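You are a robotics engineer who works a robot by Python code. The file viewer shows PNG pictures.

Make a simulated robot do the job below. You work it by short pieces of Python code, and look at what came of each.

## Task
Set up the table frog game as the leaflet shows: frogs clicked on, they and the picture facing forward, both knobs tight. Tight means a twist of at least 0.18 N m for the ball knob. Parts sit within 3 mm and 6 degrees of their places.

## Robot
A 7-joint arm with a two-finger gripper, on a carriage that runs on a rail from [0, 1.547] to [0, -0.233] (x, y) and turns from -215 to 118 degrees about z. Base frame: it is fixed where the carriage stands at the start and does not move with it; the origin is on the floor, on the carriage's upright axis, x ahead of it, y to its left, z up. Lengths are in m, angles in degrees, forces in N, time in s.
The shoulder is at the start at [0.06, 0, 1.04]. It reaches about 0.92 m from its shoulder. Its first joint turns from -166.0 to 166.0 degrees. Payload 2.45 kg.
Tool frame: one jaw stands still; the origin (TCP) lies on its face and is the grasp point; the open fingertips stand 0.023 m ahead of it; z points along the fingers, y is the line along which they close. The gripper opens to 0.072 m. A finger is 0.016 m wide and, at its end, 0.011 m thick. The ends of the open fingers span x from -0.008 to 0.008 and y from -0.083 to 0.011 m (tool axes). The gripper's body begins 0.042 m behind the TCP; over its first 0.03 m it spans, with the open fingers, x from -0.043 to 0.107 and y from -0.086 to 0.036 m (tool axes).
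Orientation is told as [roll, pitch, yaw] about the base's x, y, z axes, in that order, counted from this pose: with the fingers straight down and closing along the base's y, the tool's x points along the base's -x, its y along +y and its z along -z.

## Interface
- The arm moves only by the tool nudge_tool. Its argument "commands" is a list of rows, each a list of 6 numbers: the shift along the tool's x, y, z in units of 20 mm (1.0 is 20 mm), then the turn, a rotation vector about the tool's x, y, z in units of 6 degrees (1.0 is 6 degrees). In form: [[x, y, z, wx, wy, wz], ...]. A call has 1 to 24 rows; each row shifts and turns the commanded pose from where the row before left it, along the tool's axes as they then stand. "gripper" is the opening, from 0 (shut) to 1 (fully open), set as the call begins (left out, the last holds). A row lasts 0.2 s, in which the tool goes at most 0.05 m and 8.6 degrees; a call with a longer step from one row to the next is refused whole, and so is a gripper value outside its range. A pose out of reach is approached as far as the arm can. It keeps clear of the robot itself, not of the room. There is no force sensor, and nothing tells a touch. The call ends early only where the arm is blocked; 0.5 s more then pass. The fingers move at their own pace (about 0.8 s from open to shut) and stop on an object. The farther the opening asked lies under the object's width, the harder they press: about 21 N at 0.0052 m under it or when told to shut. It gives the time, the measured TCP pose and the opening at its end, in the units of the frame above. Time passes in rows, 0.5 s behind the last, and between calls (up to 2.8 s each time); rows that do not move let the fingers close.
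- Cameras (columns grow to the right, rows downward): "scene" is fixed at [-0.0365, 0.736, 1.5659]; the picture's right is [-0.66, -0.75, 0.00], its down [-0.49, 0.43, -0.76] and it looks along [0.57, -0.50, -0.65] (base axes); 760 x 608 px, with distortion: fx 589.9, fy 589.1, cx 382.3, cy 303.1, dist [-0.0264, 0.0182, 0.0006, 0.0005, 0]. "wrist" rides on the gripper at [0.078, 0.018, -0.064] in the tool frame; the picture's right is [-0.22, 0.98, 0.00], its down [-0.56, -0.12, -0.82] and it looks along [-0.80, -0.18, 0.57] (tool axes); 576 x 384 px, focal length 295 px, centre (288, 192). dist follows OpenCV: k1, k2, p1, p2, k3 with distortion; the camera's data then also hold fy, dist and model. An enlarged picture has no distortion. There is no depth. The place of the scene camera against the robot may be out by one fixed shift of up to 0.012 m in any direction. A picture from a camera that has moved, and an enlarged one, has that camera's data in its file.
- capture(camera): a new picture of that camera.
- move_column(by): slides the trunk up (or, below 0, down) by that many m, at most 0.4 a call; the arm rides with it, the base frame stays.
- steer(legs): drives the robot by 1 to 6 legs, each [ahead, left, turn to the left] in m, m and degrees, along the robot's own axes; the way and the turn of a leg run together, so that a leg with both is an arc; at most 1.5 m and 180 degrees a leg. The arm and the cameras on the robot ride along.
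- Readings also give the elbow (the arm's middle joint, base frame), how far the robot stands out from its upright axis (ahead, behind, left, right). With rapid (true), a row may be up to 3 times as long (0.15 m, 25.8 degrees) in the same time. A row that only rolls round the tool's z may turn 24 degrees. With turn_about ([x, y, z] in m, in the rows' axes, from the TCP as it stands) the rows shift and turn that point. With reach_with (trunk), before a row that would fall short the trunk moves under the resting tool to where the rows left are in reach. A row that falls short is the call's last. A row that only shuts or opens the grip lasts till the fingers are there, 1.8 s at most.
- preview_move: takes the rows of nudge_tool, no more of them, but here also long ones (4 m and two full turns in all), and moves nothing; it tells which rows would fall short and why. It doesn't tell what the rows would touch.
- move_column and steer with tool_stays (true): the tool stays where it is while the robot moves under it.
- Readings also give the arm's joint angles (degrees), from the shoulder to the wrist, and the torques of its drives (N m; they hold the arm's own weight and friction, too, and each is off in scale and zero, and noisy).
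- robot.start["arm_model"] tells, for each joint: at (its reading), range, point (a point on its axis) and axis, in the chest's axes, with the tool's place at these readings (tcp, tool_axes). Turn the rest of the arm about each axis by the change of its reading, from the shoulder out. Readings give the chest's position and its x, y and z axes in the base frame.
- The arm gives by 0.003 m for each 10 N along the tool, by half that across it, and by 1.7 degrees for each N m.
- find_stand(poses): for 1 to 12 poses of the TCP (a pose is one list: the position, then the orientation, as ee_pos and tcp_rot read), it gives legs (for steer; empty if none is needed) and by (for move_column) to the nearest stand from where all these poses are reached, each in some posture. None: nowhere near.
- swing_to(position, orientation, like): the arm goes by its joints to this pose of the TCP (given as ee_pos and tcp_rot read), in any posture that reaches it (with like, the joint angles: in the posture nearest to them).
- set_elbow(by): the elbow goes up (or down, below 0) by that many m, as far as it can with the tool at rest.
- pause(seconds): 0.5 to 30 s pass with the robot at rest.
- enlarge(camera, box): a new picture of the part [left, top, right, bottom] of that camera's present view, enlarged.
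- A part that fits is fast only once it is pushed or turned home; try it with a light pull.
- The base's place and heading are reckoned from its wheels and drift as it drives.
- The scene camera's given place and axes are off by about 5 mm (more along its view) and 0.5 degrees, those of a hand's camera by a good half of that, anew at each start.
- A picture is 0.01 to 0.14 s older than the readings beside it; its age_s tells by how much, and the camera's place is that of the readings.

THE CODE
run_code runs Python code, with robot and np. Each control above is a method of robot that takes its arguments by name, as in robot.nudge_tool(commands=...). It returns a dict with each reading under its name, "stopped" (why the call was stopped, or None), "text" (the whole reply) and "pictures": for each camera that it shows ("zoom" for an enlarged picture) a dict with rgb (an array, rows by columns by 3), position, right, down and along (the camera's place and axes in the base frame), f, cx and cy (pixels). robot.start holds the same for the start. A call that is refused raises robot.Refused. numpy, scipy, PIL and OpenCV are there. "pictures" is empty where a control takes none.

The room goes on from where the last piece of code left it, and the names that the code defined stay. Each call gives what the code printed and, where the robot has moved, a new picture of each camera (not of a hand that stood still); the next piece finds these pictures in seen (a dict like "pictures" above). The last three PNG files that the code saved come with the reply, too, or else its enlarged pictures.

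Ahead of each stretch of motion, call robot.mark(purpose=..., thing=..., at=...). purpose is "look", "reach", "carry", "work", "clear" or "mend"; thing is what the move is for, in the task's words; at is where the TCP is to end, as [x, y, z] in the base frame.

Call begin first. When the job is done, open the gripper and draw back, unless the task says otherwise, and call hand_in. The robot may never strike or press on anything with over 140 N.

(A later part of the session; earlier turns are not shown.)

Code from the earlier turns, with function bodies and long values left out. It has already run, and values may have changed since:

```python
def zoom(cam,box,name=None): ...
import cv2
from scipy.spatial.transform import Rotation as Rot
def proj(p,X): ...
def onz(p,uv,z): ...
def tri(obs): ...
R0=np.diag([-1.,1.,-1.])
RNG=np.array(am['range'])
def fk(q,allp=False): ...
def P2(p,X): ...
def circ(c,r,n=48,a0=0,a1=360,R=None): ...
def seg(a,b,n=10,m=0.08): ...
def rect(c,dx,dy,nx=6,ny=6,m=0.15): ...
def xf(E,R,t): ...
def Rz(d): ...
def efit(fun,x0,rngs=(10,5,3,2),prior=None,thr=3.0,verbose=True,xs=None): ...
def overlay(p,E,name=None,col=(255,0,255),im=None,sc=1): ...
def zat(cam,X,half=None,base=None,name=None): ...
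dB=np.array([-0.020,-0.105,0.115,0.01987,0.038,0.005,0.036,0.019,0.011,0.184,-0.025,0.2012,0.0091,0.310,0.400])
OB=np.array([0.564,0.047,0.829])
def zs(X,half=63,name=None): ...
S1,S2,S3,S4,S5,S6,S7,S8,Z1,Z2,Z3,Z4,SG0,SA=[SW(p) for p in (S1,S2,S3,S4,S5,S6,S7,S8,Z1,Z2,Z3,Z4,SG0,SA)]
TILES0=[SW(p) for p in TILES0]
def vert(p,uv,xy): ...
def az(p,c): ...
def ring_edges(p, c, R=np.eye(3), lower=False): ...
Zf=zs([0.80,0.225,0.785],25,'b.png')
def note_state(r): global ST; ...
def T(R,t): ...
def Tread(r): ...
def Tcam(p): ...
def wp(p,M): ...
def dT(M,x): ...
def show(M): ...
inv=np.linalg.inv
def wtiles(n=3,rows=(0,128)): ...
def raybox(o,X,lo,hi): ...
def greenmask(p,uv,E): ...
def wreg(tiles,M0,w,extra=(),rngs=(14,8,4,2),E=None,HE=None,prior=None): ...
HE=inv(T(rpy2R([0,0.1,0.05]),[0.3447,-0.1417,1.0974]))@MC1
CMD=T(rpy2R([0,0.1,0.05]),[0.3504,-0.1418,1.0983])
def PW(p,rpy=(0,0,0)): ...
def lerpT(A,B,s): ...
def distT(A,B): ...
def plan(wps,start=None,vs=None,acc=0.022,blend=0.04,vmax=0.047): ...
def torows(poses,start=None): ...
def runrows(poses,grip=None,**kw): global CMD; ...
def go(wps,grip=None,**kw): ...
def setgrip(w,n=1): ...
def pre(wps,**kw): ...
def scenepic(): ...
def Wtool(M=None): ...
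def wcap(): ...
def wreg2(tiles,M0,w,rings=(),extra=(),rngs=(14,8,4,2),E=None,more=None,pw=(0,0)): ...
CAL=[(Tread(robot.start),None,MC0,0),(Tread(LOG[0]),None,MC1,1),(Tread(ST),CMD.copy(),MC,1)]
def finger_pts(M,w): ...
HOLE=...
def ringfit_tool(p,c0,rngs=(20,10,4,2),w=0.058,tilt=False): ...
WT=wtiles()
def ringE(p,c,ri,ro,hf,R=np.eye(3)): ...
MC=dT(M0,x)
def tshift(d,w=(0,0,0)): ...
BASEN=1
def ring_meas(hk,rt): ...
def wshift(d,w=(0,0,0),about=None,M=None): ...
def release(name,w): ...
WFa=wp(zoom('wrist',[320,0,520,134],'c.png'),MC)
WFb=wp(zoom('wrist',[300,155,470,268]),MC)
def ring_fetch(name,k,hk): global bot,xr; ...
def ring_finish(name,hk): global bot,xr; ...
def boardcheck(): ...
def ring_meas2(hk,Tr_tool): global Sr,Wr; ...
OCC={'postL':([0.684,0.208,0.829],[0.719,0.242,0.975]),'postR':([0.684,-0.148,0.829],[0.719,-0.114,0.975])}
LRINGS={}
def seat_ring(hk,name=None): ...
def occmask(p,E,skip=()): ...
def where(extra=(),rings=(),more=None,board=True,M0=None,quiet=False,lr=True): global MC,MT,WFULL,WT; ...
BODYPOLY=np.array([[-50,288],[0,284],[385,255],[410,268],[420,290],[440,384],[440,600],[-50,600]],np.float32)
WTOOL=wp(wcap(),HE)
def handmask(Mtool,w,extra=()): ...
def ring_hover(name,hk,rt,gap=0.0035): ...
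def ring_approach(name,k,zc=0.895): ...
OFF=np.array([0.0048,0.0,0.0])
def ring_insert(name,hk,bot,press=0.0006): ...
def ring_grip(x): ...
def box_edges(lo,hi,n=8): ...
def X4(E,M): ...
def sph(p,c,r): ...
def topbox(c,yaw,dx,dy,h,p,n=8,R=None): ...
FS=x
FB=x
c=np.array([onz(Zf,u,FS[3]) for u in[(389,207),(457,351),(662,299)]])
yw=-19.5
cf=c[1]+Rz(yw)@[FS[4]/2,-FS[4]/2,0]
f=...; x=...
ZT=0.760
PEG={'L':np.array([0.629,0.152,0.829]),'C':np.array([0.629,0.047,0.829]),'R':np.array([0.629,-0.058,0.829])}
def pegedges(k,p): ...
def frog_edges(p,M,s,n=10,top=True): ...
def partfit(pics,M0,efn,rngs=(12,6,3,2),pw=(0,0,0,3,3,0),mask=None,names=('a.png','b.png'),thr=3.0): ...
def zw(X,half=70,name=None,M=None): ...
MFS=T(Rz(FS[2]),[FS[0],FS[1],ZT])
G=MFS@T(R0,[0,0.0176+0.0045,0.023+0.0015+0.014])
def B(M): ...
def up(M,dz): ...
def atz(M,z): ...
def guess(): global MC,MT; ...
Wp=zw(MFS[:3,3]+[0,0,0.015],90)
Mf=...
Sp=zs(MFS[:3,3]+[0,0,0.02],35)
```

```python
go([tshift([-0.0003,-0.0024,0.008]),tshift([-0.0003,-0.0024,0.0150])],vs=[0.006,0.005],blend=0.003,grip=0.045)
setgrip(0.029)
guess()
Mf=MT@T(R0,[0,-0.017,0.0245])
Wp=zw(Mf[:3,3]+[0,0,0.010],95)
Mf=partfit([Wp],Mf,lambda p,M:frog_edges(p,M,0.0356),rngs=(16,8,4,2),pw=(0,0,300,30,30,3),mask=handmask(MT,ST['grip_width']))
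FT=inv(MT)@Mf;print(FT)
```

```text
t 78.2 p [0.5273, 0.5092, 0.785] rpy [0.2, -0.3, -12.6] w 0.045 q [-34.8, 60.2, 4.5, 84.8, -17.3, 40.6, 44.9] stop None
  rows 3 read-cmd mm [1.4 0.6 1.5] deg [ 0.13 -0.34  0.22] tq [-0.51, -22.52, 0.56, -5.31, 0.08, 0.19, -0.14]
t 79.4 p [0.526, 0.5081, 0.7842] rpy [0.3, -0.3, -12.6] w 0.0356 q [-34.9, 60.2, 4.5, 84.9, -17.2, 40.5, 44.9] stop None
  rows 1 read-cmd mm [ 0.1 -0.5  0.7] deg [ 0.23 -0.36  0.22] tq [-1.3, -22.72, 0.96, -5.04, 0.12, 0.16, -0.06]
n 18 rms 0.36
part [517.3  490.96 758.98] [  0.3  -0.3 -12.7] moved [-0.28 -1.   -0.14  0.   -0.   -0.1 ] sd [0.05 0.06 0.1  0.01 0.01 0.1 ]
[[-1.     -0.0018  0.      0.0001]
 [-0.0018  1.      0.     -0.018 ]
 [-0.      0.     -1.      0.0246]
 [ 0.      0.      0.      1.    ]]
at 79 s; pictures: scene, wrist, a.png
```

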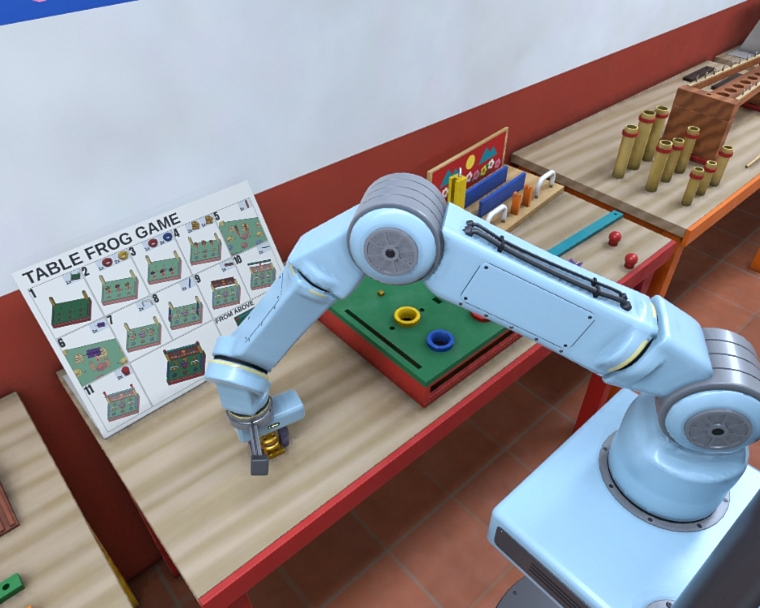

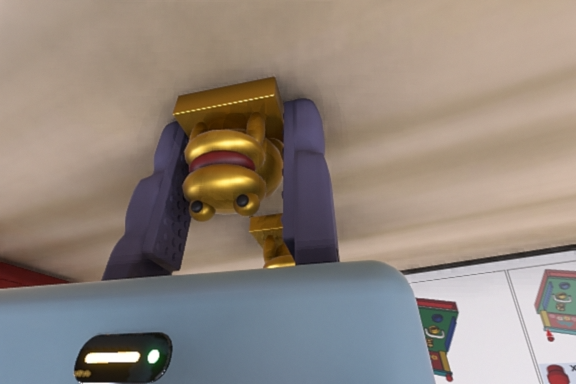

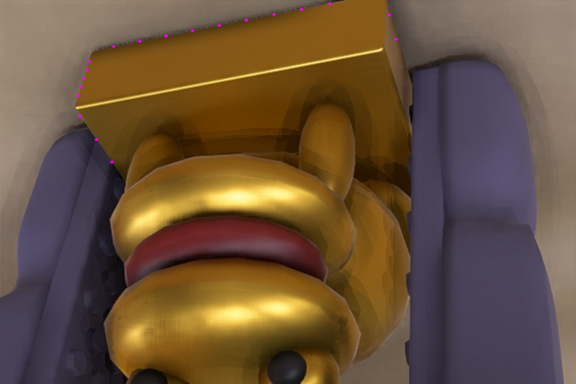

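```python
def boxpts(lo,hi,d=0.006):
    g=[np.linspace(lo[i],hi[i],max(2,int(np.ceil((hi[i]-lo[i])/d))+1)) for i in range(3)]
    P=np.stack(np.meshgrid(*g,indexing='ij'),-1).reshape(-1,3)
    return P[(np.isclose(P,lo)|np.isclose(P,hi)).any(1)]
def XP(P,M): return P@M[:3,:3].T+M[:3,3]
def handpts(w):
    D={'fix':np.vstack([boxpts([-.008,0,0],[.008,.012,.023],.004),boxpts([-.008,0,-.042],[.008,.019,0],.004)]),
       'mov':np.vstack([boxpts([-.008,-w-.012,0],[.008,-w,.023],.004),boxpts([-.008,-w-.02,-.042],[.008,-w,0],.004)]),
       'body':np.vstack([boxpts([-.023,-.080,-.074],[.023,.030,-.042]),boxpts([-.043,-.04,-.09],[-.023,.012,-.046])]+[circ([0,0,z],.037,24)[:,:3] for z in(-.068,-.08,-.095,-.11,-.13,-.15)]),
       'cam':np.vstack([XP(boxpts([-.0135,-.0135,-.029],[.0135,.0135,0.0]),HE),boxpts([.03,.005,-.095],[.09,.026,-.072])])}
    return D
OBS={'table':(np.eye(4),[0.37,-0.57,0.70],[0.925,0.70,0.760]),'board':(np.eye(4),[0.409,-0.153,0.76],[0.719,0.247,0.829]),
 'postL':(np.eye(4),[0.687,0.210,0.829],[0.715,0.240,0.950]),'postR':(np.eye(4),[0.687,-0.146,0.829],[0.715,-0.116,0.950]),
 'studL':(np.eye(4),[0.697,0.224,0.95],[0.705,0.232,0.973]),'studR':(np.eye(4),[0.697,-0.138,0.95],[0.705,-0.130,0.973]),
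 'wall':(np.eye(4),[0.928,-1.5,0],[1.1,1.5,2]),'leaflet':(np.eye(4),[0.72,0.265,0.76],[0.93,0.70,1.06])}
for k,h in HOLE.items(): OBS['ring'+k]=(np.eye(4),h+[-.024,-.024,0],h+[.024,.024,.010])
def sdist(P,ob):
    M,lo,hi=ob;Q=XP(P,inv(M));c=(np.array(lo)+hi)/2;d=abs(Q-c)-(np.array(hi)-lo)/2
    return np.linalg.norm(np.maximum(d,0),axis=1)+np.minimum(d.max(1),0)
def ik(M,q0,chest,it=60):
    q=np.array(q0,float);tp=M[:3,3]-chest
    for _ in range(it):
        p,R,ps,axs=fk(q,True);e=np.r_[tp-p,Rot.from_matrix(M[:3,:3]@R.T).as_rotvec()*0.2]
        if np.linalg.norm(e)<2e-5: break
        J=np.vstack([np.cross(axs,p-ps).T,axs.T*0.2]);dq=np.degrees(J.T@np.linalg.solve(J@J.T+1e-4*np.eye(6),e))
        q=np.clip(q+dq*min(1,8/np.abs(dq).max()),RNG[:,0],RNG[:,1])
    return q,np.linalg.norm(e)
def check(poses,w,held=None,skip=(),chest=None,q0=None,start=None,lim=0.012):
    chest=np.array(ST['chest position']) if chest is None else np.array(chest);q=np.array(ST['joint angles'] if q0 is None else q0,float)
    H=handpts(w)
    if held is not None: H['held']=held
    best={};prev=CMD if start is None else start;emax=0;qs=[]
    for i,Mb in enumerate(poses):
        for s in(0.34,0.67,1):
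            M=Wtool(lerpT(prev,Mb,s));PP={k:(XP(v,M),0) for k,v in H.items()}
            if s==1:
                q,e=ik(Mb,q,chest);emax=max(emax,e);qs.append(q);p,R,ps,axs=fk(q,True);ps=ps+chest-OFF
                PP['wrist']=(ps[5][None],0.056);PP['fore']=(ps[5]-axs[4]*np.linspace(0.04,0.32,15)[:,None],0.045);PP['elbow']=(ps[3][None],0.075);PP['upper']=(ps[1]+axs[2]*np.linspace(0.05,0.4,15)[:,None],0.065)
            for k,(P,r) in PP.items():
                for o,ob in OBS.items():
                    if o in skip or (k,o) in skip: continue
                    d=sdist(P,ob).min()-r
                    if d<best.get((k,o),(9,))[0]: best[k,o]=(d,i)
        prev=Mb
    qs=np.array(qs)
    print(len(poses),'rows; ik err %.4f'%emax,'q end',q.round(0),'min q4 %.0f'%qs[:,3].min(),'min|q6| %.0f'%abs(qs[:,5]).min(),'q7 range',qs[:,6].min().round(),qs[:,6].max().round())
    print('  close:',[(k,round(v[0]*1000,1),v[1]) for k,v in sorted(best.items(),key=lambda t:t[1][0]) if v[0]<lim])
    check.q=q
    return min(v[0] for v in best.values())
def frogpts(FT,s): return XP(boxpts([-s/2,-s/2,0],[s/2,s/2,s*1.33]),FT)
def frog_target(k,FT,gap): return B(T(np.eye(3),PEG[k]+[0,0,gap])@inv(FT))
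OBS['bigfrog']=(T(Rz(FB[2]),[FB[0],FB[1],ZT]),[-.025,-.023,0],[.023,.023,.062])
G=frog_target('L',FT,0.0105)
ps=plan([atz(CMD,0.905),atz(G,0.905),up(G,0.008),G],blend=[0.035,0.025,0.002],vs=[None,None,None,0.008])
d=check(ps,0.036,frogpts(FT,0.036),skip=('table',))
if d>0.004:
    robot.mark(purpose='carry',thing='small frog',at=list(up(G,-0.0105)[:3,3]))
    runrows(ps)
    FBOX=[([-.021,-.038,-.025],[.019,.002,.026])]
    where(FBOX)
    def frog_meas(k,FT,s,pw=(0,0,0,2,2,0)):
        global Wp,Sp
        Mf=MT@FT;Wp=zw(Mf[:3,3]+[-0.008,0,0.004],75*s/0.036);Sp=zs(Mf[:3,3]+[0,0,0.015],25)
        Mf=partfit([Wp,Sp],Mf,lambda p,M:frog_edges(p,M,s),rngs=(8,4,2),pw=pw,mask=handmask(MT,ST['grip_width']))
        print('frog - peg',((Mf[:3,3]-PEG[k])*1000).round(2));return Mf
    Mf=frog_meas('L',FT,0.036)
```

```text
14 rows; ik err 0.0000 q end [  4.  51.  10.  90. -24.  47.  -2.] min q4 85 min|q6| 42 q7 range -3.0 45.0
  close: [(('held', 'board'), np.float64(10.5), 13)]
t 82.7 p [0.6348, 0.1715, 0.8645] rpy [0.0, -0.1, 0.0] w 0.0356 q [4.3, 50.7, 10.3, 89.7, -24.7, 47.2, -0.6] stop None
  rows 14 read-cmd mm [1.  1.5 0.4] deg [ 0.  -0.1 -0.1] tq [-1.0, -22.79, 1.14, -5.75, 0.0, 0.03, -0.05]
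n 17 rms 0.09
tool W [629.02 171.2  863.49  -0.04  -0.08  -0.  ] true-cmd [ 0.01  1.16 -0.64] [-0.04 -0.08 -0.1 ] sd [0.6  0.49 0.66 0.08 0.13 0.09]
n 24 rms 0.41
part [629.26 153.3  838.77] [-0.03 -0.1   0.15] moved [ 0.25  0.16 -0.1   0.02 -0.02  0.25] sd [0.06 0.07 0.1  0.19 0.19 0.14]
frog - peg [0.26 1.3  9.77]
at 83 s; pictures: scene, wrist, a.png, b.png
```

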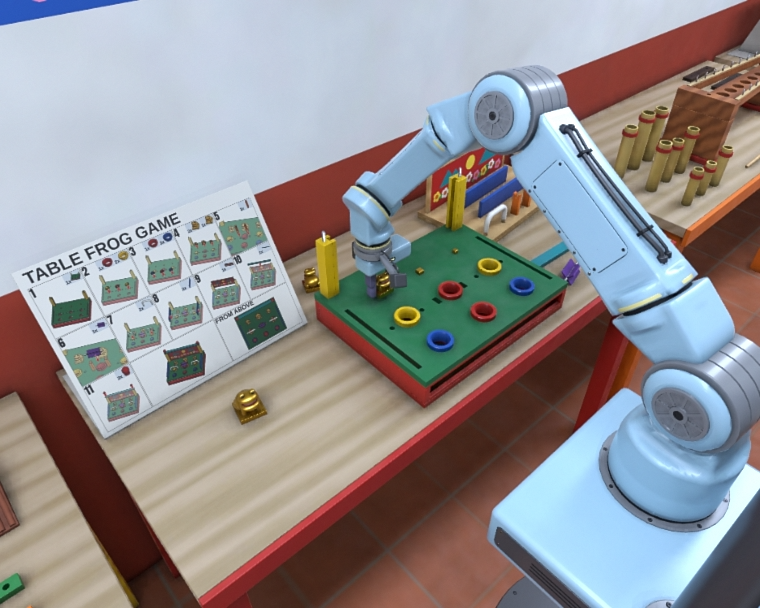

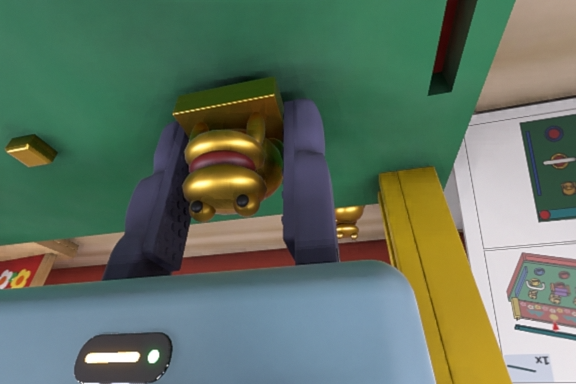

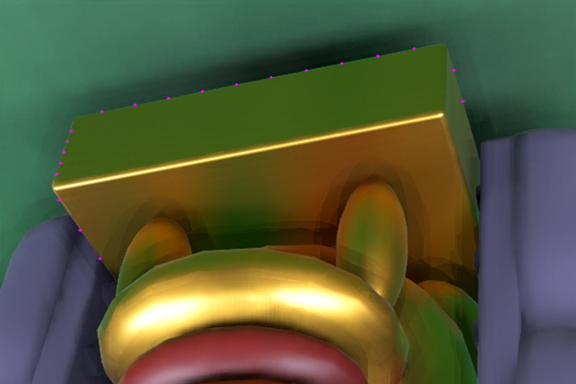

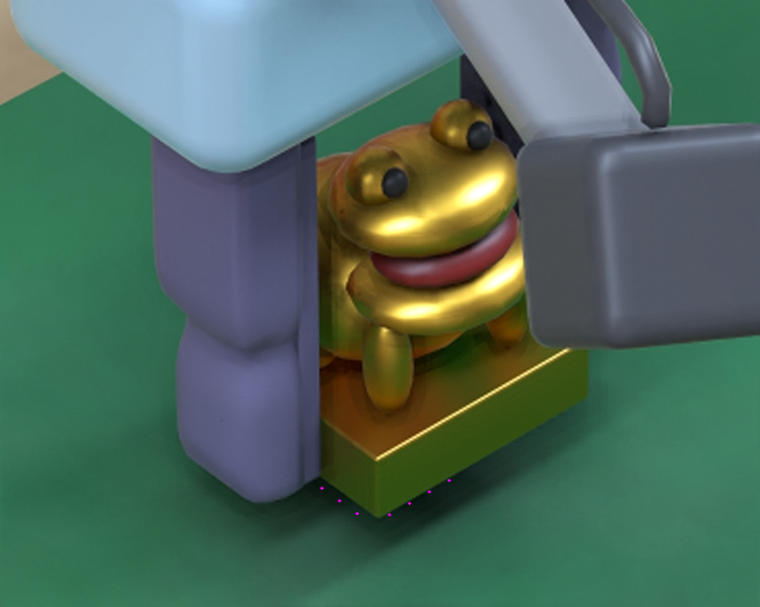

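```python
for u in[(257,428),(307,467),(354,443),(377,432)]: print(onz(S6,u,0.829))
fl=onz(S6,(307,467),0.829);print(vert(S6,(278,135),fl[:2]))
zt=vert(S6,(278,135),fl[:2])[2]
for u in[(227,97),(278,135),(331,110),(355,97),(340,87),(318,98),(318,70),(303,62),(278,103)]: print(u,onz(S6,u,zt))
c=onz(S6,(278,103),zt);print(vert(S6,(274,41),c[:2]))
for u in[(161,522),(173,527),(186,533),(197,541),(210,534),(233,520)]: print(onz(S2,u,0.829))
def post_edges(p,cx,y0,y1,dx,n=12,zmax=0.949):
    c=np.array([cx,(y0+y1)/2,0.829]);d=np.array(p['position'])-c;hx=dx/2;hy=abs(y1-y0)/2;E=[]
    vis={(0,1):d[0]>hx,(0,-1):d[0]<-hx,(1,1):d[1]>hy,(1,-1):d[1]<-hy}
    for sx in(1,-1):
        for sy in(1,-1):
            if vis[0,sx]!=vis[1,sy]: E.append(seg(c+[sx*(hx-.0002),sy*(hy-.0002),0.004],c+[sx*(hx-.0002),sy*(hy-.0002),zmax-0.829-0.003],2*n,0))
    if vis[0,-1]: E.append(seg(c+[-hx,-hy,0],c+[-hx,hy,0],n,0.1))
    return np.vstack(E)
def f(x): return [(S6,post_edges(S6,x[0],x[1],x[2],x[3])),(S6,seg([x[0]-x[3]/2,x[2],0.829],[x[0]+x[3]/2,x[2],0.829],8))]
x=efit(f,[0.701,0.210,0.238,0.028],rngs=(8,4,2));print(x)
overlay(S6,f(x)[0][1],'a.png')
```

```text
[0.7126 0.2359 0.829 ]
[0.6874 0.2358 0.829 ]
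[0.6868 0.218  0.829 ]
[0.6863 0.2094 0.829 ]
[0.6876 0.2361 0.9527]
(227, 97) [0.7126 0.2355 0.9527]
(278, 135) [0.6876 0.2361 0.9527]
(331, 110) [0.6874 0.2172 0.9527]
(355, 97) [0.6879 0.208  0.9527]
(340, 87) [0.6948 0.2081 0.9527]
(318, 98) [0.6947 0.2163 0.9527]
(318, 70) [0.706  0.2075 0.9527]
(303, 62) [0.7123 0.2082 0.9527]
(278, 103) [0.7004 0.2264 0.9527]
[0.7002 0.2261 0.9739]
[ 0.7107 -0.1158  0.829 ]
[ 0.7035 -0.117   0.829 ]
[ 0.6953 -0.1179  0.829 ]
[ 0.6866 -0.1168  0.829 ]
[ 0.6865 -0.1263  0.829 ]
[ 0.6875 -0.1445  0.829 ]
n 46 rms 0.18
[0.7025 0.2086 0.2364 0.031 ]
at 83 s; pictures: a.png
```

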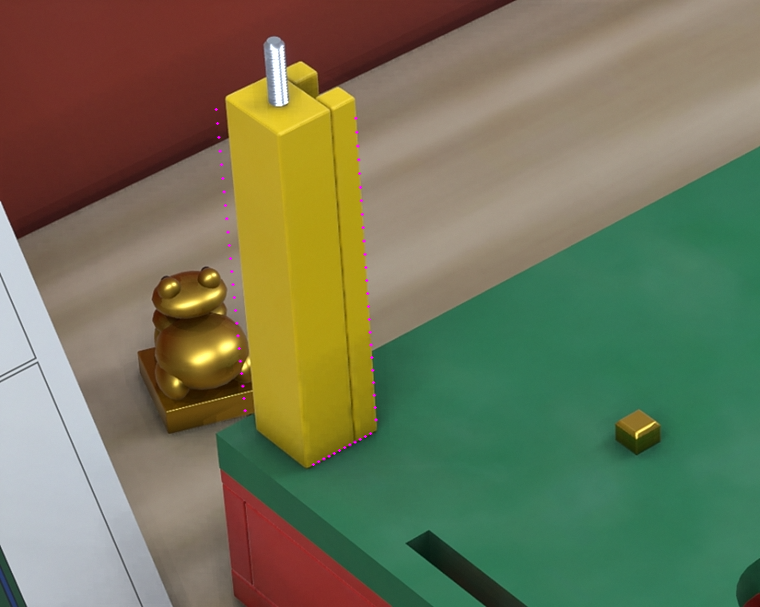

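```python
def postfit(P,x0):
    def f(x):
        cx,y0,y1,dx=x;yl=max(y0,y1)
        E=[post_edges(P,cx,y0,y1,dx),seg([cx-dx/2,yl,0.829],[cx+dx/2,yl,0.829],10) if y1>0 else np.vstack([seg([cx-dx/2,yl,0.829],[cx-dx/2+.008,yl,0.829],5,.2),seg([cx+dx/2-.008,yl,0.829],[cx+dx/2,yl,0.829],5,.2)])]
        return [(P,np.vstack(E))]
    x=efit(f,x0,rngs=(7,4,2));print(x,efit.sd);return x,f(x)[0][1]
xl,El=postfit(S6,[0.700,0.2085,0.2365,0.026]);overlay(S6,El,'a.png')
SPR=zs([0.70,-0.13,0.89],55)
xr_,Er=postfit(SPR,[0.700,-0.1445,-0.116,0.026]);overlay(SPR,Er,'b.png')
```

```text
n 70 rms 0.18
[0.6998 0.2086 0.2364 0.0257] [0.     0.     0.     0.0001]
n 70 rms 0.17
[ 0.6998 -0.144  -0.1161  0.0258] [0.     0.0001 0.     0.0001]
at 83 s; pictures: a.png, b.png
```

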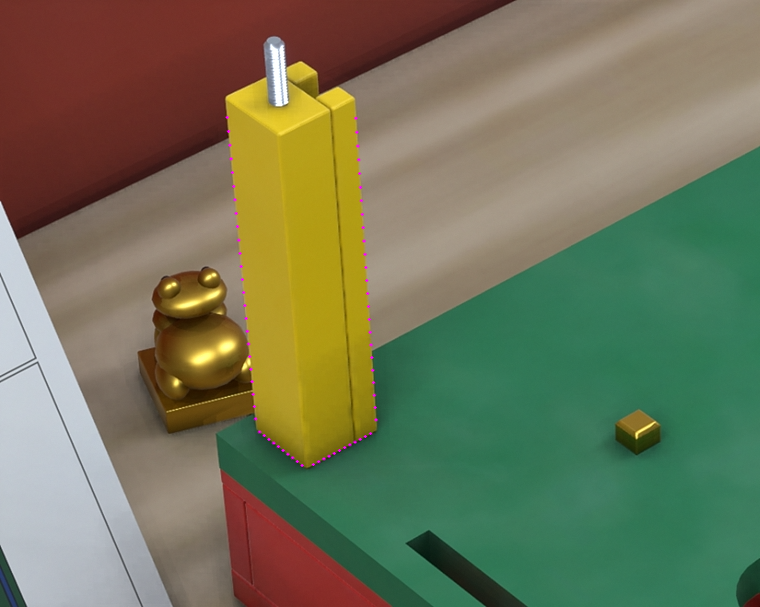

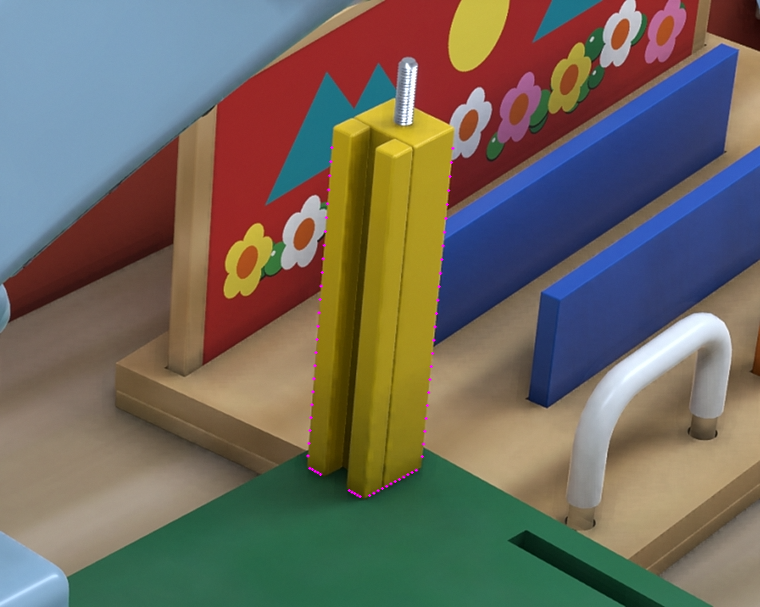

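```python
boardcheck()
POST={'postL':(0.6998,0.2086,0.2364,0.0258),'postR':(0.6998,-0.144,-0.1161,0.0258)}
for k,v in POST.items():
    OCC[k]=([0.686,v[1]-.001,0.829],[0.714,v[2]+.001,0.975]);OBS[k]=(np.eye(4),[0.687,v[1],0.829],[0.713,v[2],0.953])
OBS['studL']=(np.eye(4),[0.697,0.2232,0.95],[0.703,0.2295,0.974]);OBS['studR']=(np.eye(4),[0.697,-0.137,0.95],[0.703,-0.131,0.974])
FREEPEG={'L','C','R'}
def dense(E,k=3):
    return E
def board_dense():
    xm,xfr,yh,rh,ds,rs,yr,rdx,rdy,ys,sx,sl,sw,L,Wd=dB;P={}
    for nm,s in(('L',1),('R',-1)):
        P['hi'+nm]=circ([xm,s*(yh-ds),0],rs,20);P['ho'+nm]=circ([xm,s*(yh+ds),0],rs,20)
        P['r'+nm]=rect([xm,s*yr,0],rdx,rdy,8,6,0.15)
        P['s'+nm]=np.vstack([rect([sx,s*ys,0],sl,sw,50,6,0.02)[np.r_[0:50,56:106]],rect([sx,s*ys,0],sl,sw,50,6,0.2)[np.r_[50:56,106:112]]])
        P['e'+nm]=seg([-L/2,s*Wd/2,0],[L/2,s*Wd/2,0],70,0.01)
    P['eF']=seg([-L/2,-Wd/2,0],[-L/2,Wd/2,0],70,0.01);P['eB']=seg([L/2,-Wd/2,0],[L/2,Wd/2,0],90,0.01)
    return {k:xf(v,np.eye(3),OB) for k,v in P.items()}
MODEL=board_dense()
EXTRA={}
def where(extra=(),rings=(),more=None,board=True,M0=None,quiet=False,name=None):
    global WT,MC,MT,WFULL
    WFULL=wcap();WT=wtiles()+[zoom('wrist',[384,256,576,384])];w=ST['grip_width']
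    if M0 is None: M0=guess()
    Ew=np.vstack(list(MODEL.values()));q0=wp(WFULL,M0@HE);hm=handmask(M0,w,extra)
    L=[ring_edges(q0,c) for c in rings]+([more] if more is not None else [])
    if board:
        for k,c in LRINGS.items():
            e=ring_edges(q0,c)[:54];L.append(e[occmask(q0,e,(k,))])
        for k,v in POST.items():
            e=post_edges(q0,*v,n=8);L.append(e[occmask(q0,e,(k,))])
        for k in FREEPEG:
            e=pegedges(k,q0);L.append(e[occmask(q0,e)])
        for k,fn in EXTRA.items():
            e=fn(q0);L.append(e[occmask(q0,e,(k,))])
    Ew=Ew[occmask(q0,Ew)&hm(q0,None,Ew)];Lw=np.vstack(L) if L else np.zeros((0,6));Lw=Lw[hm(q0,None,Lw)]
    def mk(pics):
        def f(x):
            M=dT(M0,x)@HE;o=[]
            for p in pics:
                q=wp(p,M)
                if board and len(Ew): o.append((q,Ew,greenmask))
                if len(Lw): o.append((q,Lw))
            return o
        return f
    x=efit(mk([WFULL]),np.zeros(6),rngs=(7,5,3),prior=lambda x:np.r_[x[:3]*200,x[3:]*15],verbose=False)
    x=efit(mk(WT),x,rngs=(5,3,2),prior=lambda x:np.r_[x[:3]*50,x[3:]*2],verbose=not quiet)
    MT=dT(M0,x);MC=MT@HE
    print('tool W',show(MT),'true-cmd',((MT[:3,3]-Wtool()[:3,3])*1000).round(2),np.degrees(Rot.from_matrix(MT[:3,:3]@CMD[:3,:3].T).as_rotvec()).round(2),'sd',(efit.sd*[1e3,1e3,1e3,1,1,1]).round(2))
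    where.E=np.vstack([Ew,Lw]) if board else Lw
    if name: overlay(wp(WFULL,MC),where.E,name,sc=2)
    CAL.append((Tread(ST),CMD.copy(),MC,BASEN));return MT
_hm=handmask
def handmask(Mtool,w,extra=()):
    Mi=inv(Mtool);Ci=inv(Mtool@HE)
    def m(p,uv,E):
        o=Mi[:3,:3]@p['position']+Mi[:3,3];X=XP(E[:,:3],Mi)
        h=raybox(o,X,[-.009,0.000,0.0],[.009,.014,.024])|raybox(o,X,[-.009,0.000,-.05],[.009,.020,.0])|raybox(o,X,[-.009,-w-.014,0],[.009,-w,.024])|raybox(o,X,[-.009,-w-.021,-.05],[.009,-w,0.0])
        if np.linalg.norm(o-HE[:3,3])<0.02:
            u=P2(WTOOL,X);h|=np.array([cv2.pointPolygonTest(BODYPOLY,(float(a),float(b)),False)>=0 for a,b in np.clip(u,-1e4,1e4)],bool)
        else:
            h|=raybox(o,X,[-.023,-.080,-.074],[.023,.030,-.042])|raybox(XP(p['position'][None],Ci)[0],XP(E[:,:3],Ci),[-.0135,-.0135,-.029],[.0135,.0135,0.0])|raybox(o,X,[0.02,0.002,-.095],[.08,.026,-.072])|raybox(o,X,[-.035,-.035,-.25],[.035,.035,-.07])
        for lo,hi in extra: h|=raybox(o,X,lo,hi)
        return ~h
    return m
where(FBOX,name='c.png')
def frog_meas(k,FT,s,pw=(0,0,0,2,2,0),rngs=(12,6,3,2)):
    global Wp,Sp
    Mf=MT@FT;Wp=zw(Mf[:3,3]+[-0.008,0,0.004],75*s/0.036);Sp=zs(Mf[:3,3]+[0,0,0.015],25)
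    Mf=partfit([Wp,Sp],Mf,lambda p,M:frog_edges(p,M,s),rngs=rngs,pw=pw,mask=handmask(MT,ST['grip_width']),thr=1.5)
    print('frog - peg',((Mf[:3,3]-PEG[k])*1000).round(2));return Mf
Mf=frog_meas('L',FT,0.036)
```

```text
n 365 rms 0.17
board shift mm/deg [ 0.016  -0.0259 -0.0221]
n 88 rms 0.27
tool W [628.72 170.84 863.94   0.01   0.03   0.07] true-cmd [-0.3   0.8  -0.19] [ 0.01  0.03 -0.04] sd [0.02 0.02 0.02 0.01 0.02 0.01]
n 33 rms 0.39
part [627.96 153.84 840.68] [0.05 0.02 0.36] moved [-0.71  1.03  1.38  0.04 -0.01  0.4 ] sd [0.05 0.06 0.09 0.17 0.18 0.14]
frog - peg [-1.04  1.84 11.68]
at 83 s; pictures: c.png, a.png, b.png
```

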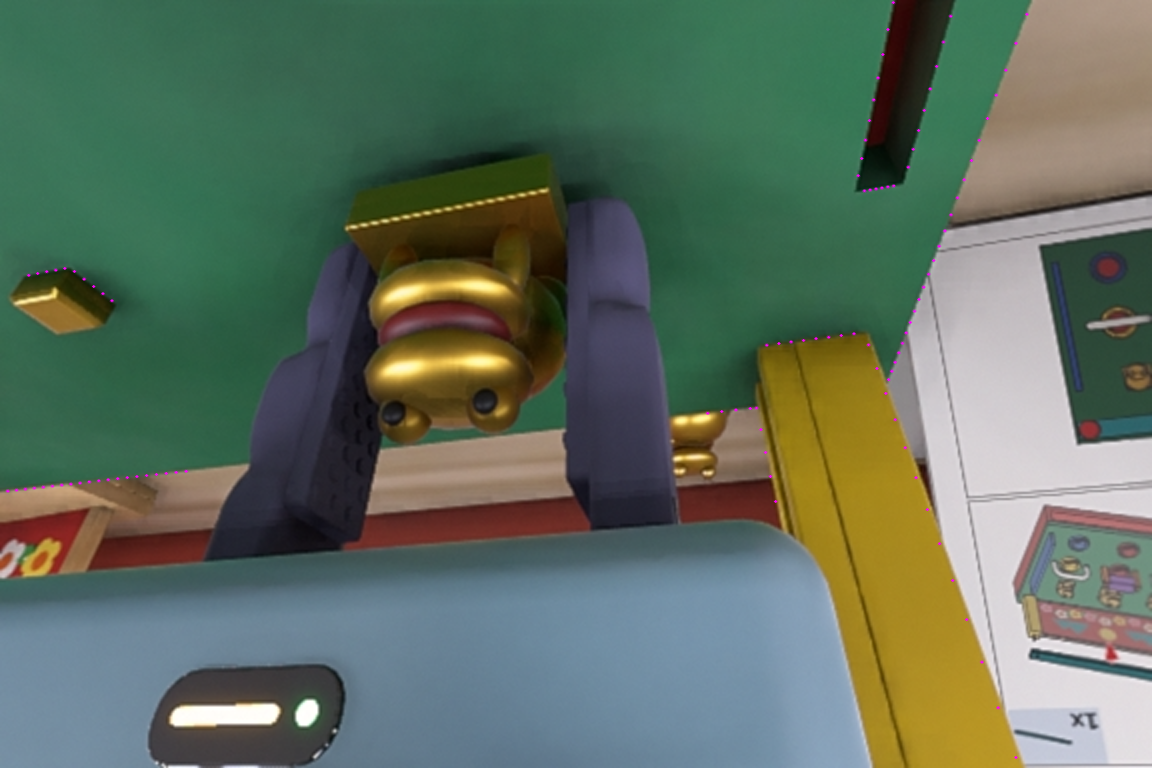

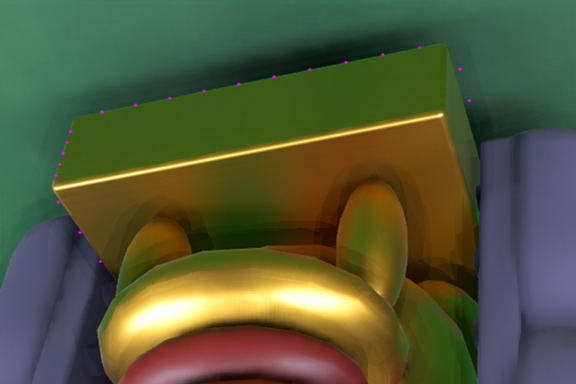

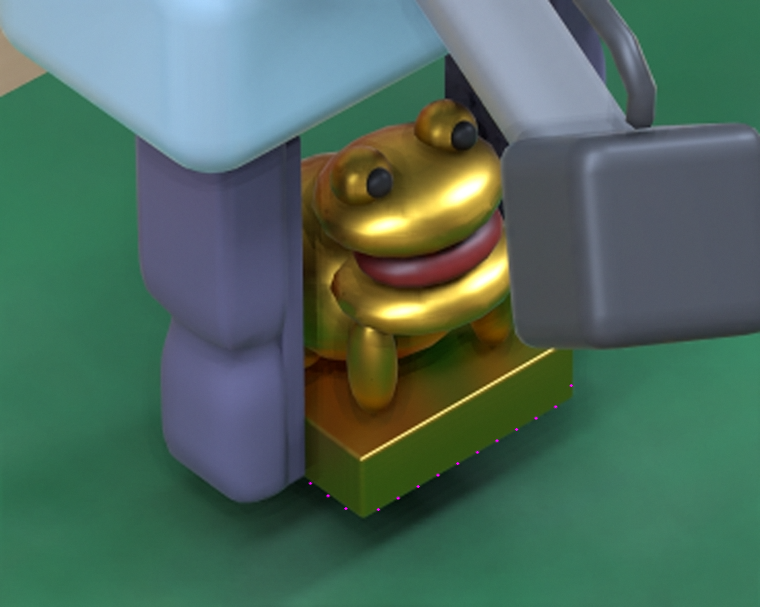

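```python
for a,b in[((444,44),(363,518)),((443,114),(361,459)),((73,118),(573,398))]: print(tri([(Wp,a),(Sp,b)]))
def frog_edges(p,M,s,n=10,sx=None,h=0.010):
    sx=s if sx is None else sx
    Mi=inv(M);d=Mi[:3,:3]@p['position']+Mi[:3,3];E=[];H=(sx/2,s/2);vis={}
    for ax,sg in((0,1),(0,-1),(1,1),(1,-1)):
        vis[ax,sg]=sg*d[ax]>H[ax]+0.004
        a=np.zeros(3);a[ax]=sg*H[ax];a[1-ax]=-H[1-ax];b=a.copy();b[1-ax]=H[1-ax]
        if vis[ax,sg]: E.append(seg(a+[0,0,0.0001],b+[0,0,0.0001],2*n,0.05))
        elif not (ax==0 and sg*d[0]<-H[0]):
            E.append(seg(a+[0,0,h-.0001],b+[0,0,h-.0001],2*n,0.04)[(slice(0,5) if d[1-ax]<0 else slice(-5,None))])
    for a in(1,-1):
        for b in(1,-1):
            if vis[0,a]!=vis[1,b]: E.append(seg([a*(H[0]-.0001),b*(H[1]-.0001),0],[a*(H[0]-.0001),b*(H[1]-.0001),h],7,0.15))
    return np.vstack(E)
hm=handmask(MT,ST['grip_width']);M0=Mf
ms=[hm(p,None,X4(frog_edges(p,M0,0.036),M0)) for p in(Wp,Sp)]
def f(x):
    M=dT(M0,x);return [(p,X4(frog_edges(p,M0,x[6],h=x[7]),M)[m]) for p,m in zip((Wp,Sp),ms)]
x=efit(f,[0,0,0,0,0,0,0.036,0.010],rngs=(10,6,3,2),thr=1.5,prior=lambda x:x[3:5]*2);print(x,efit.sd);print(dT(M0,x)[:3,3]-PEG['L'])
overlay(Wp,f(x)[0][1],'a.png');overlay(Sp,f(x)[1][1],'b.png')
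# base depth from the start pictures (frog on the table)
def f2(x):
    M=T(Rz(x[2]),[x[0],x[1],x[3]]);return [(p,X4(frog_edges(p,MFS,x[4],sx=x[5]),M)) for p in(Z1,WFa)]
x2=efit(f2,[FS[0],FS[1],FS[2],0.760,0.036,0.036],rngs=(8,4,2),thr=1.5);print(x2,efit.sd)
Zs=[t for t in TILES0 if 150<proj(t,MFS[:3,3])[0]<600 and 100<proj(t,MFS[:3,3])[1]<500][0]
overlay(Zs,X4(frog_edges(Zs,MFS,x2[4],sx=x2[5]),T(Rz(x2[2]),[x2[0],x2[1],x2[3]])),'c.png',sc=2)
```

```text
(array([0.6104, 0.1709, 0.8402]), [0.0, 0.0])
(array([0.6105, 0.1711, 0.8498]), [0.0001, 0.0001])
(array([0.6105, 0.1353, 0.8401]), [0.0, 0.0])
n 64 rms 0.22
[-0.     -0.0004 -0.0003 -0.2973  0.1287 -0.2034  0.0356  0.0097] [0.     0.     0.0001 0.1117 0.1308 0.0851 0.     0.    ]
[-0.0011  0.0014  0.0114]
n 118 rms 0.42
[  0.5166   0.4893 -12.5829   0.7595   0.0357   0.0361] [0.0001 0.     0.0544 0.     0.     0.0001]
at 83 s; pictures: a.png, b.png, c.png
```

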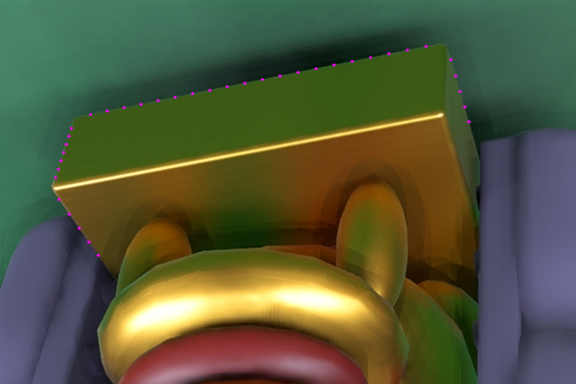

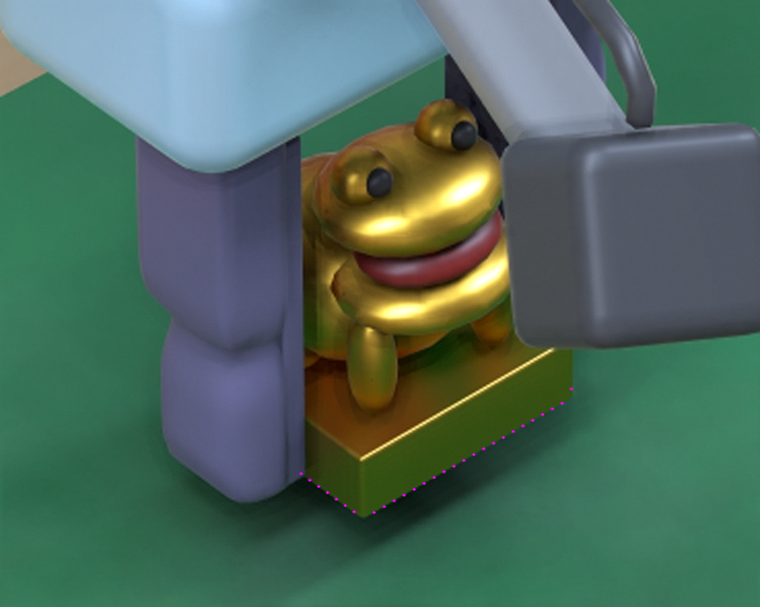

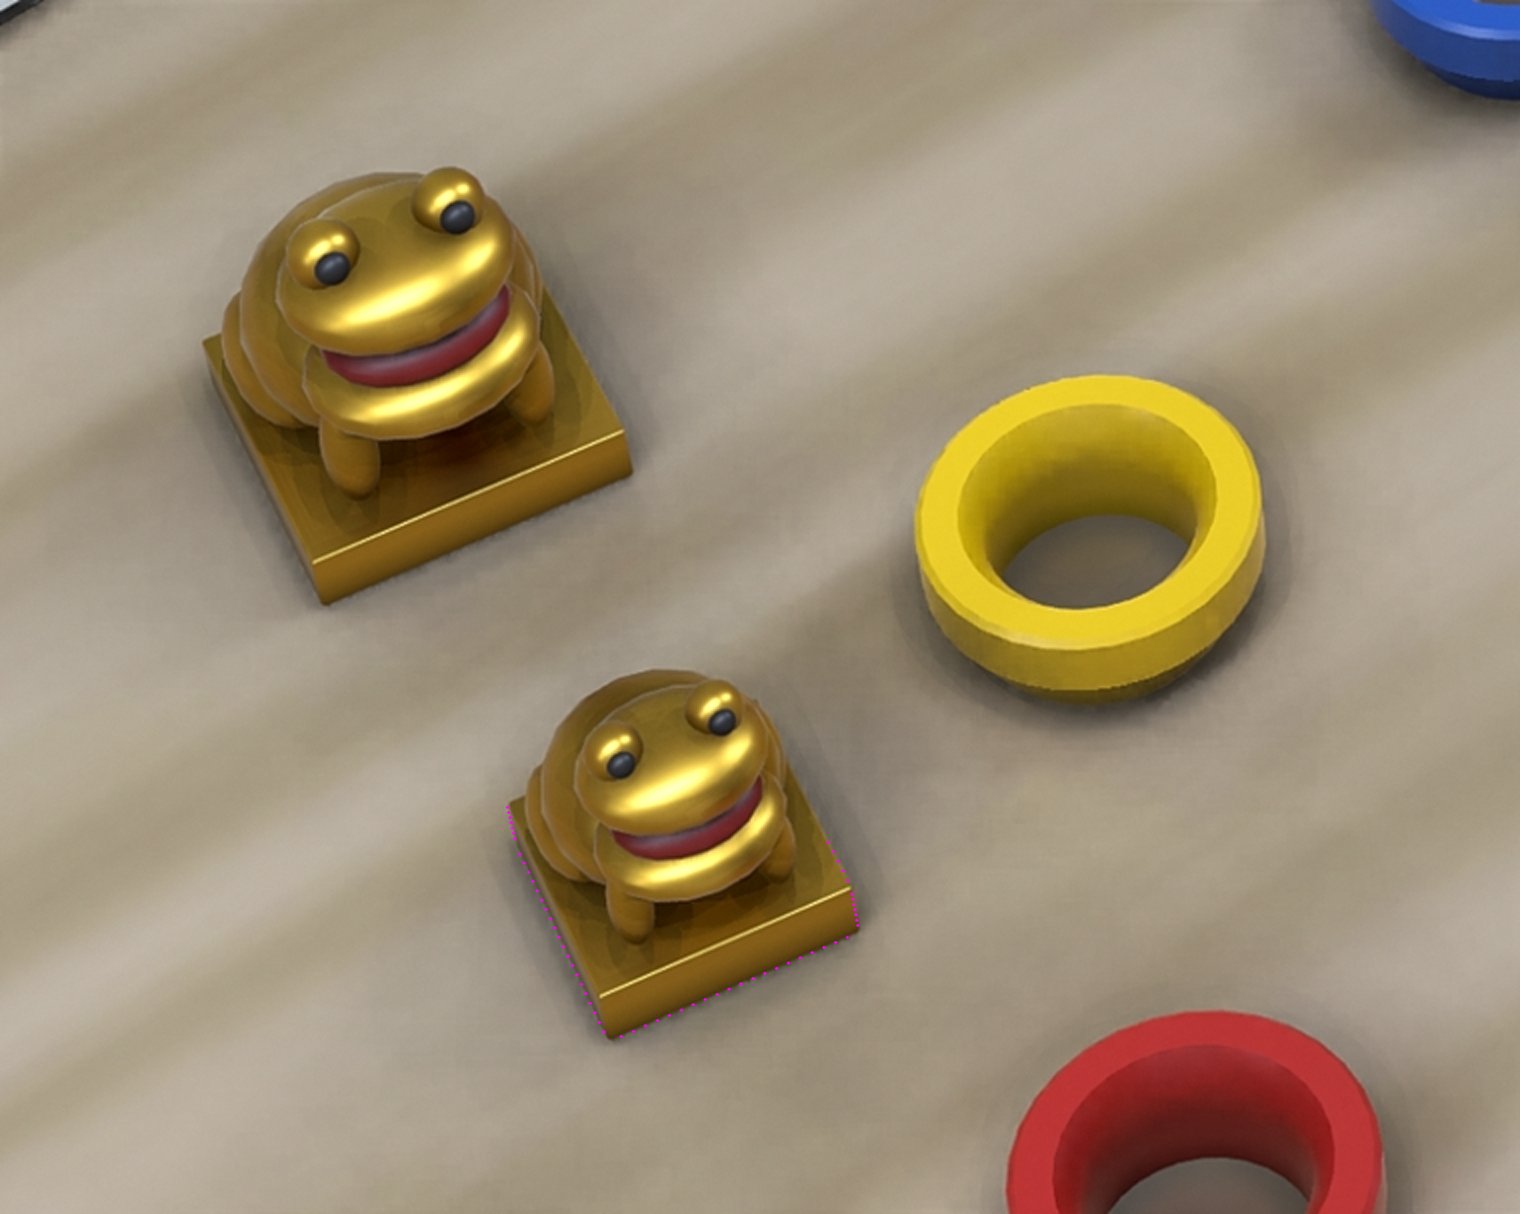

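```python
src=np.array([(24,298),(526,36),(699,433),(239,471),(290,581),(433,503),(571,426),(522,316)],float)
dst=np.array([(0.719,0.247),(0.719,-0.153),(0.409,-0.153),HOLE['mL'][:2],HOLE['fL'][:2],HOLE['fC'][:2],HOLE['fR'][:2],HOLE['mR'][:2]])
Hh,_=cv2.findHomography(src,dst*1000);print(cv2.perspectiveTransform(np.array([[(200,353),(333,281),(462,214),(62,312),(513,75)]],float),Hh))
SS=0.0357
Mf=frog_meas('L',inv(MT)@dT(M0,x),SS,rngs=(5,3,2));FT=inv(MT)@Mf;print(FT)
def corr(Mf,tgt,dz,gain=0.6,rot=True):
    """pose command that brings part frame Mf over tgt (4x4) at height dz"""
    dev=MT[:3,3]-Wtool()[:3,3]
    e=tgt[:3,3]+[0,0,dz]-Mf[:3,3];e=e+(1-gain)*dev
    w=np.degrees(Rot.from_matrix(tgt[:3,:3]@Mf[:3,:3].T).as_rotvec())*(1 if rot else 0)
    return wshift(e,w,about=Mf[:3,3]-MT[:3,3]+CMD[:3,3])
TG=T(np.eye(3),PEG['L'])
G=corr(Mf,TG,0.0045,rot=False)
robot.mark(purpose='work',thing='small frog',at=list(up(G,-0.0045)[:3,3]))
go([up(G,0.0035),G],vs=[0.002,0.002],blend=0.001)
FREEPEG.discard('L')
where(FBOX);Mf=frog_meas('L',FT,SS)
```

```text
[[[ 629.2418  152.7958]
  [ 629.9058   46.5273]
  [ 628.7966  -57.8525]
  [ 698.4151  227.5428]
  [ 698.7122 -132.9327]]]
n 62 rms 0.34
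part [628.09 153.39 840.24] [0.02 0.28 0.38] moved [ 0.16  0.   -0.15  0.27  0.14  0.23] sd [0.03 0.03 0.05 0.09 0.15 0.06]
frog - peg [-0.91  1.39 11.24]
[[-1.      0.0055 -0.0045  0.0006]
 [ 0.0055  1.     -0.0002 -0.0175]
 [ 0.0045 -0.0002 -1.      0.0237]
 [ 0.      0.      0.      1.    ]]
t 83.7 p [0.635, 0.1694, 0.8574] rpy [0.0, -0.2, 0.1] w 0.0356 q [4.4, 51.4, 10.2, 89.7, -24.6, 46.4, -0.5] stop None
  rows 4 read-cmd mm [0.4 0.4 0.1] deg [ 0.  -0.2 -0. ] tq [0.09, -22.09, 0.59, -5.47, -0.06, 0.1, -0.04]
n 90 rms 0.29
tool W [629.11 169.37 857.32   0.06  -0.07   0.11] true-cmd [-0.7   0.41  0.  ] [ 0.06 -0.07  0.  ] sd [0.02 0.02 0.02 0.01 0.01 0.01]
n 61 rms 0.51
part [628.72 151.81 833.27] [0.04 0.16 0.26] moved [ 0.19 -0.14 -0.33 -0.02 -0.03 -0.16] sd [0.05 0.04 0.08 0.14 0.23 0.09]
frog - peg [-0.28 -0.19  4.27]
at 84 s; pictures: scene, wrist, a.png, b.png
```

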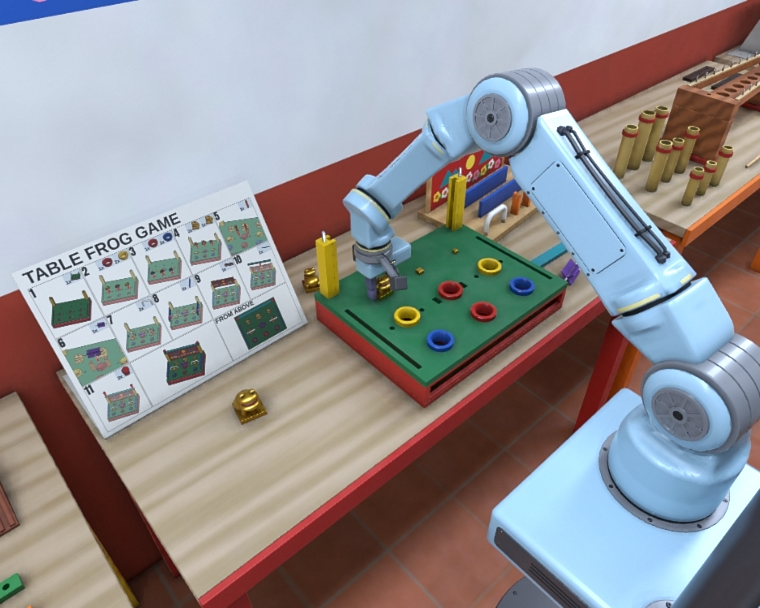

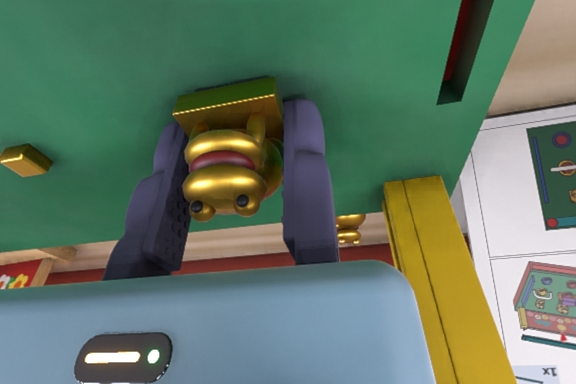

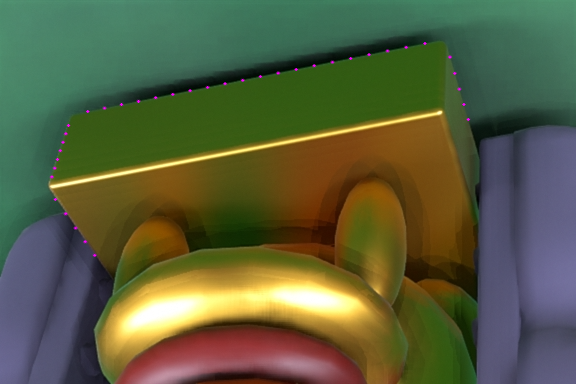

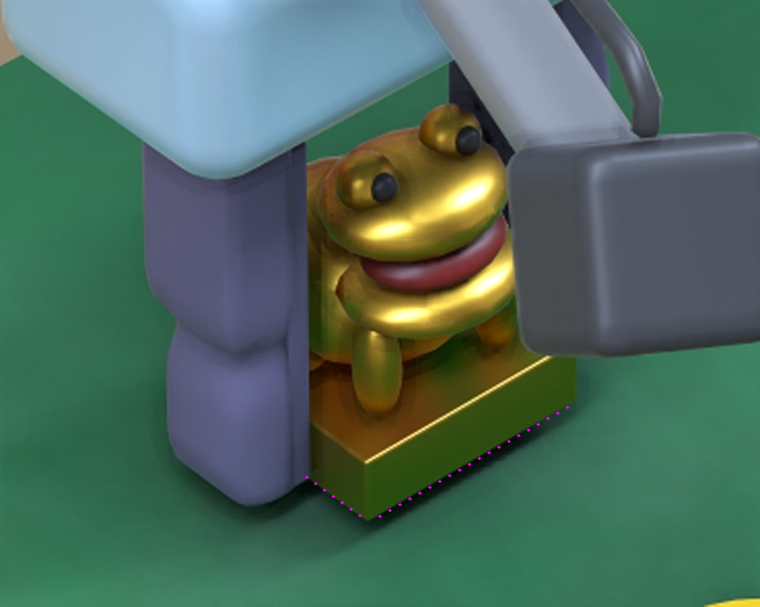

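```python
G0=CMD.copy()
go([wshift([0.0002,0,-0.0043-0.0055])],vs=[0.003])
M0=up(MT,-0.004)
where(FBOX,M0=M0);Mf=frog_meas('L',FT,SS);print(inv(MT)@Mf)
```

```text
t 84.7 p [0.6343, 0.171, 0.8545] rpy [-0.1, -0.2, -0.1] w 0.036 q [4.2, 52.0, 10.0, 89.4, -24.6, 46.2, -0.1] stop None
  rows 4 read-cmd mm [-0.5  2.   7. ] deg [-0.1 -0.2 -0.2] tq [0.24, -15.36, -0.76, -4.35, -0.28, -0.81, -0.1]
n 86 rms 0.31
tool W [629.21 169.8  853.44  -0.03  -0.02  -0.04] true-cmd [-0.8   0.83  5.92] [-0.03 -0.03 -0.15] sd [0.02 0.02 0.02 0.01 0.02 0.01]
n 63 rms 0.29
part [628.79 152.11 829.17] [0.38 0.28 0.16] moved [ 0.22 -0.22 -0.58  0.4   0.05 -0.12] sd [0.02 0.02 0.04 0.07 0.13 0.06]
frog - peg [-0.21  0.11  0.17]
[[-1.      0.0035 -0.0054  0.0004]
 [ 0.0035  1.     -0.0071 -0.0177]
 [ 0.0054 -0.0071 -1.      0.0243]
 [ 0.      0.      0.      1.    ]]
at 85 s; pictures: scene, wrist, a.png, b.png
```

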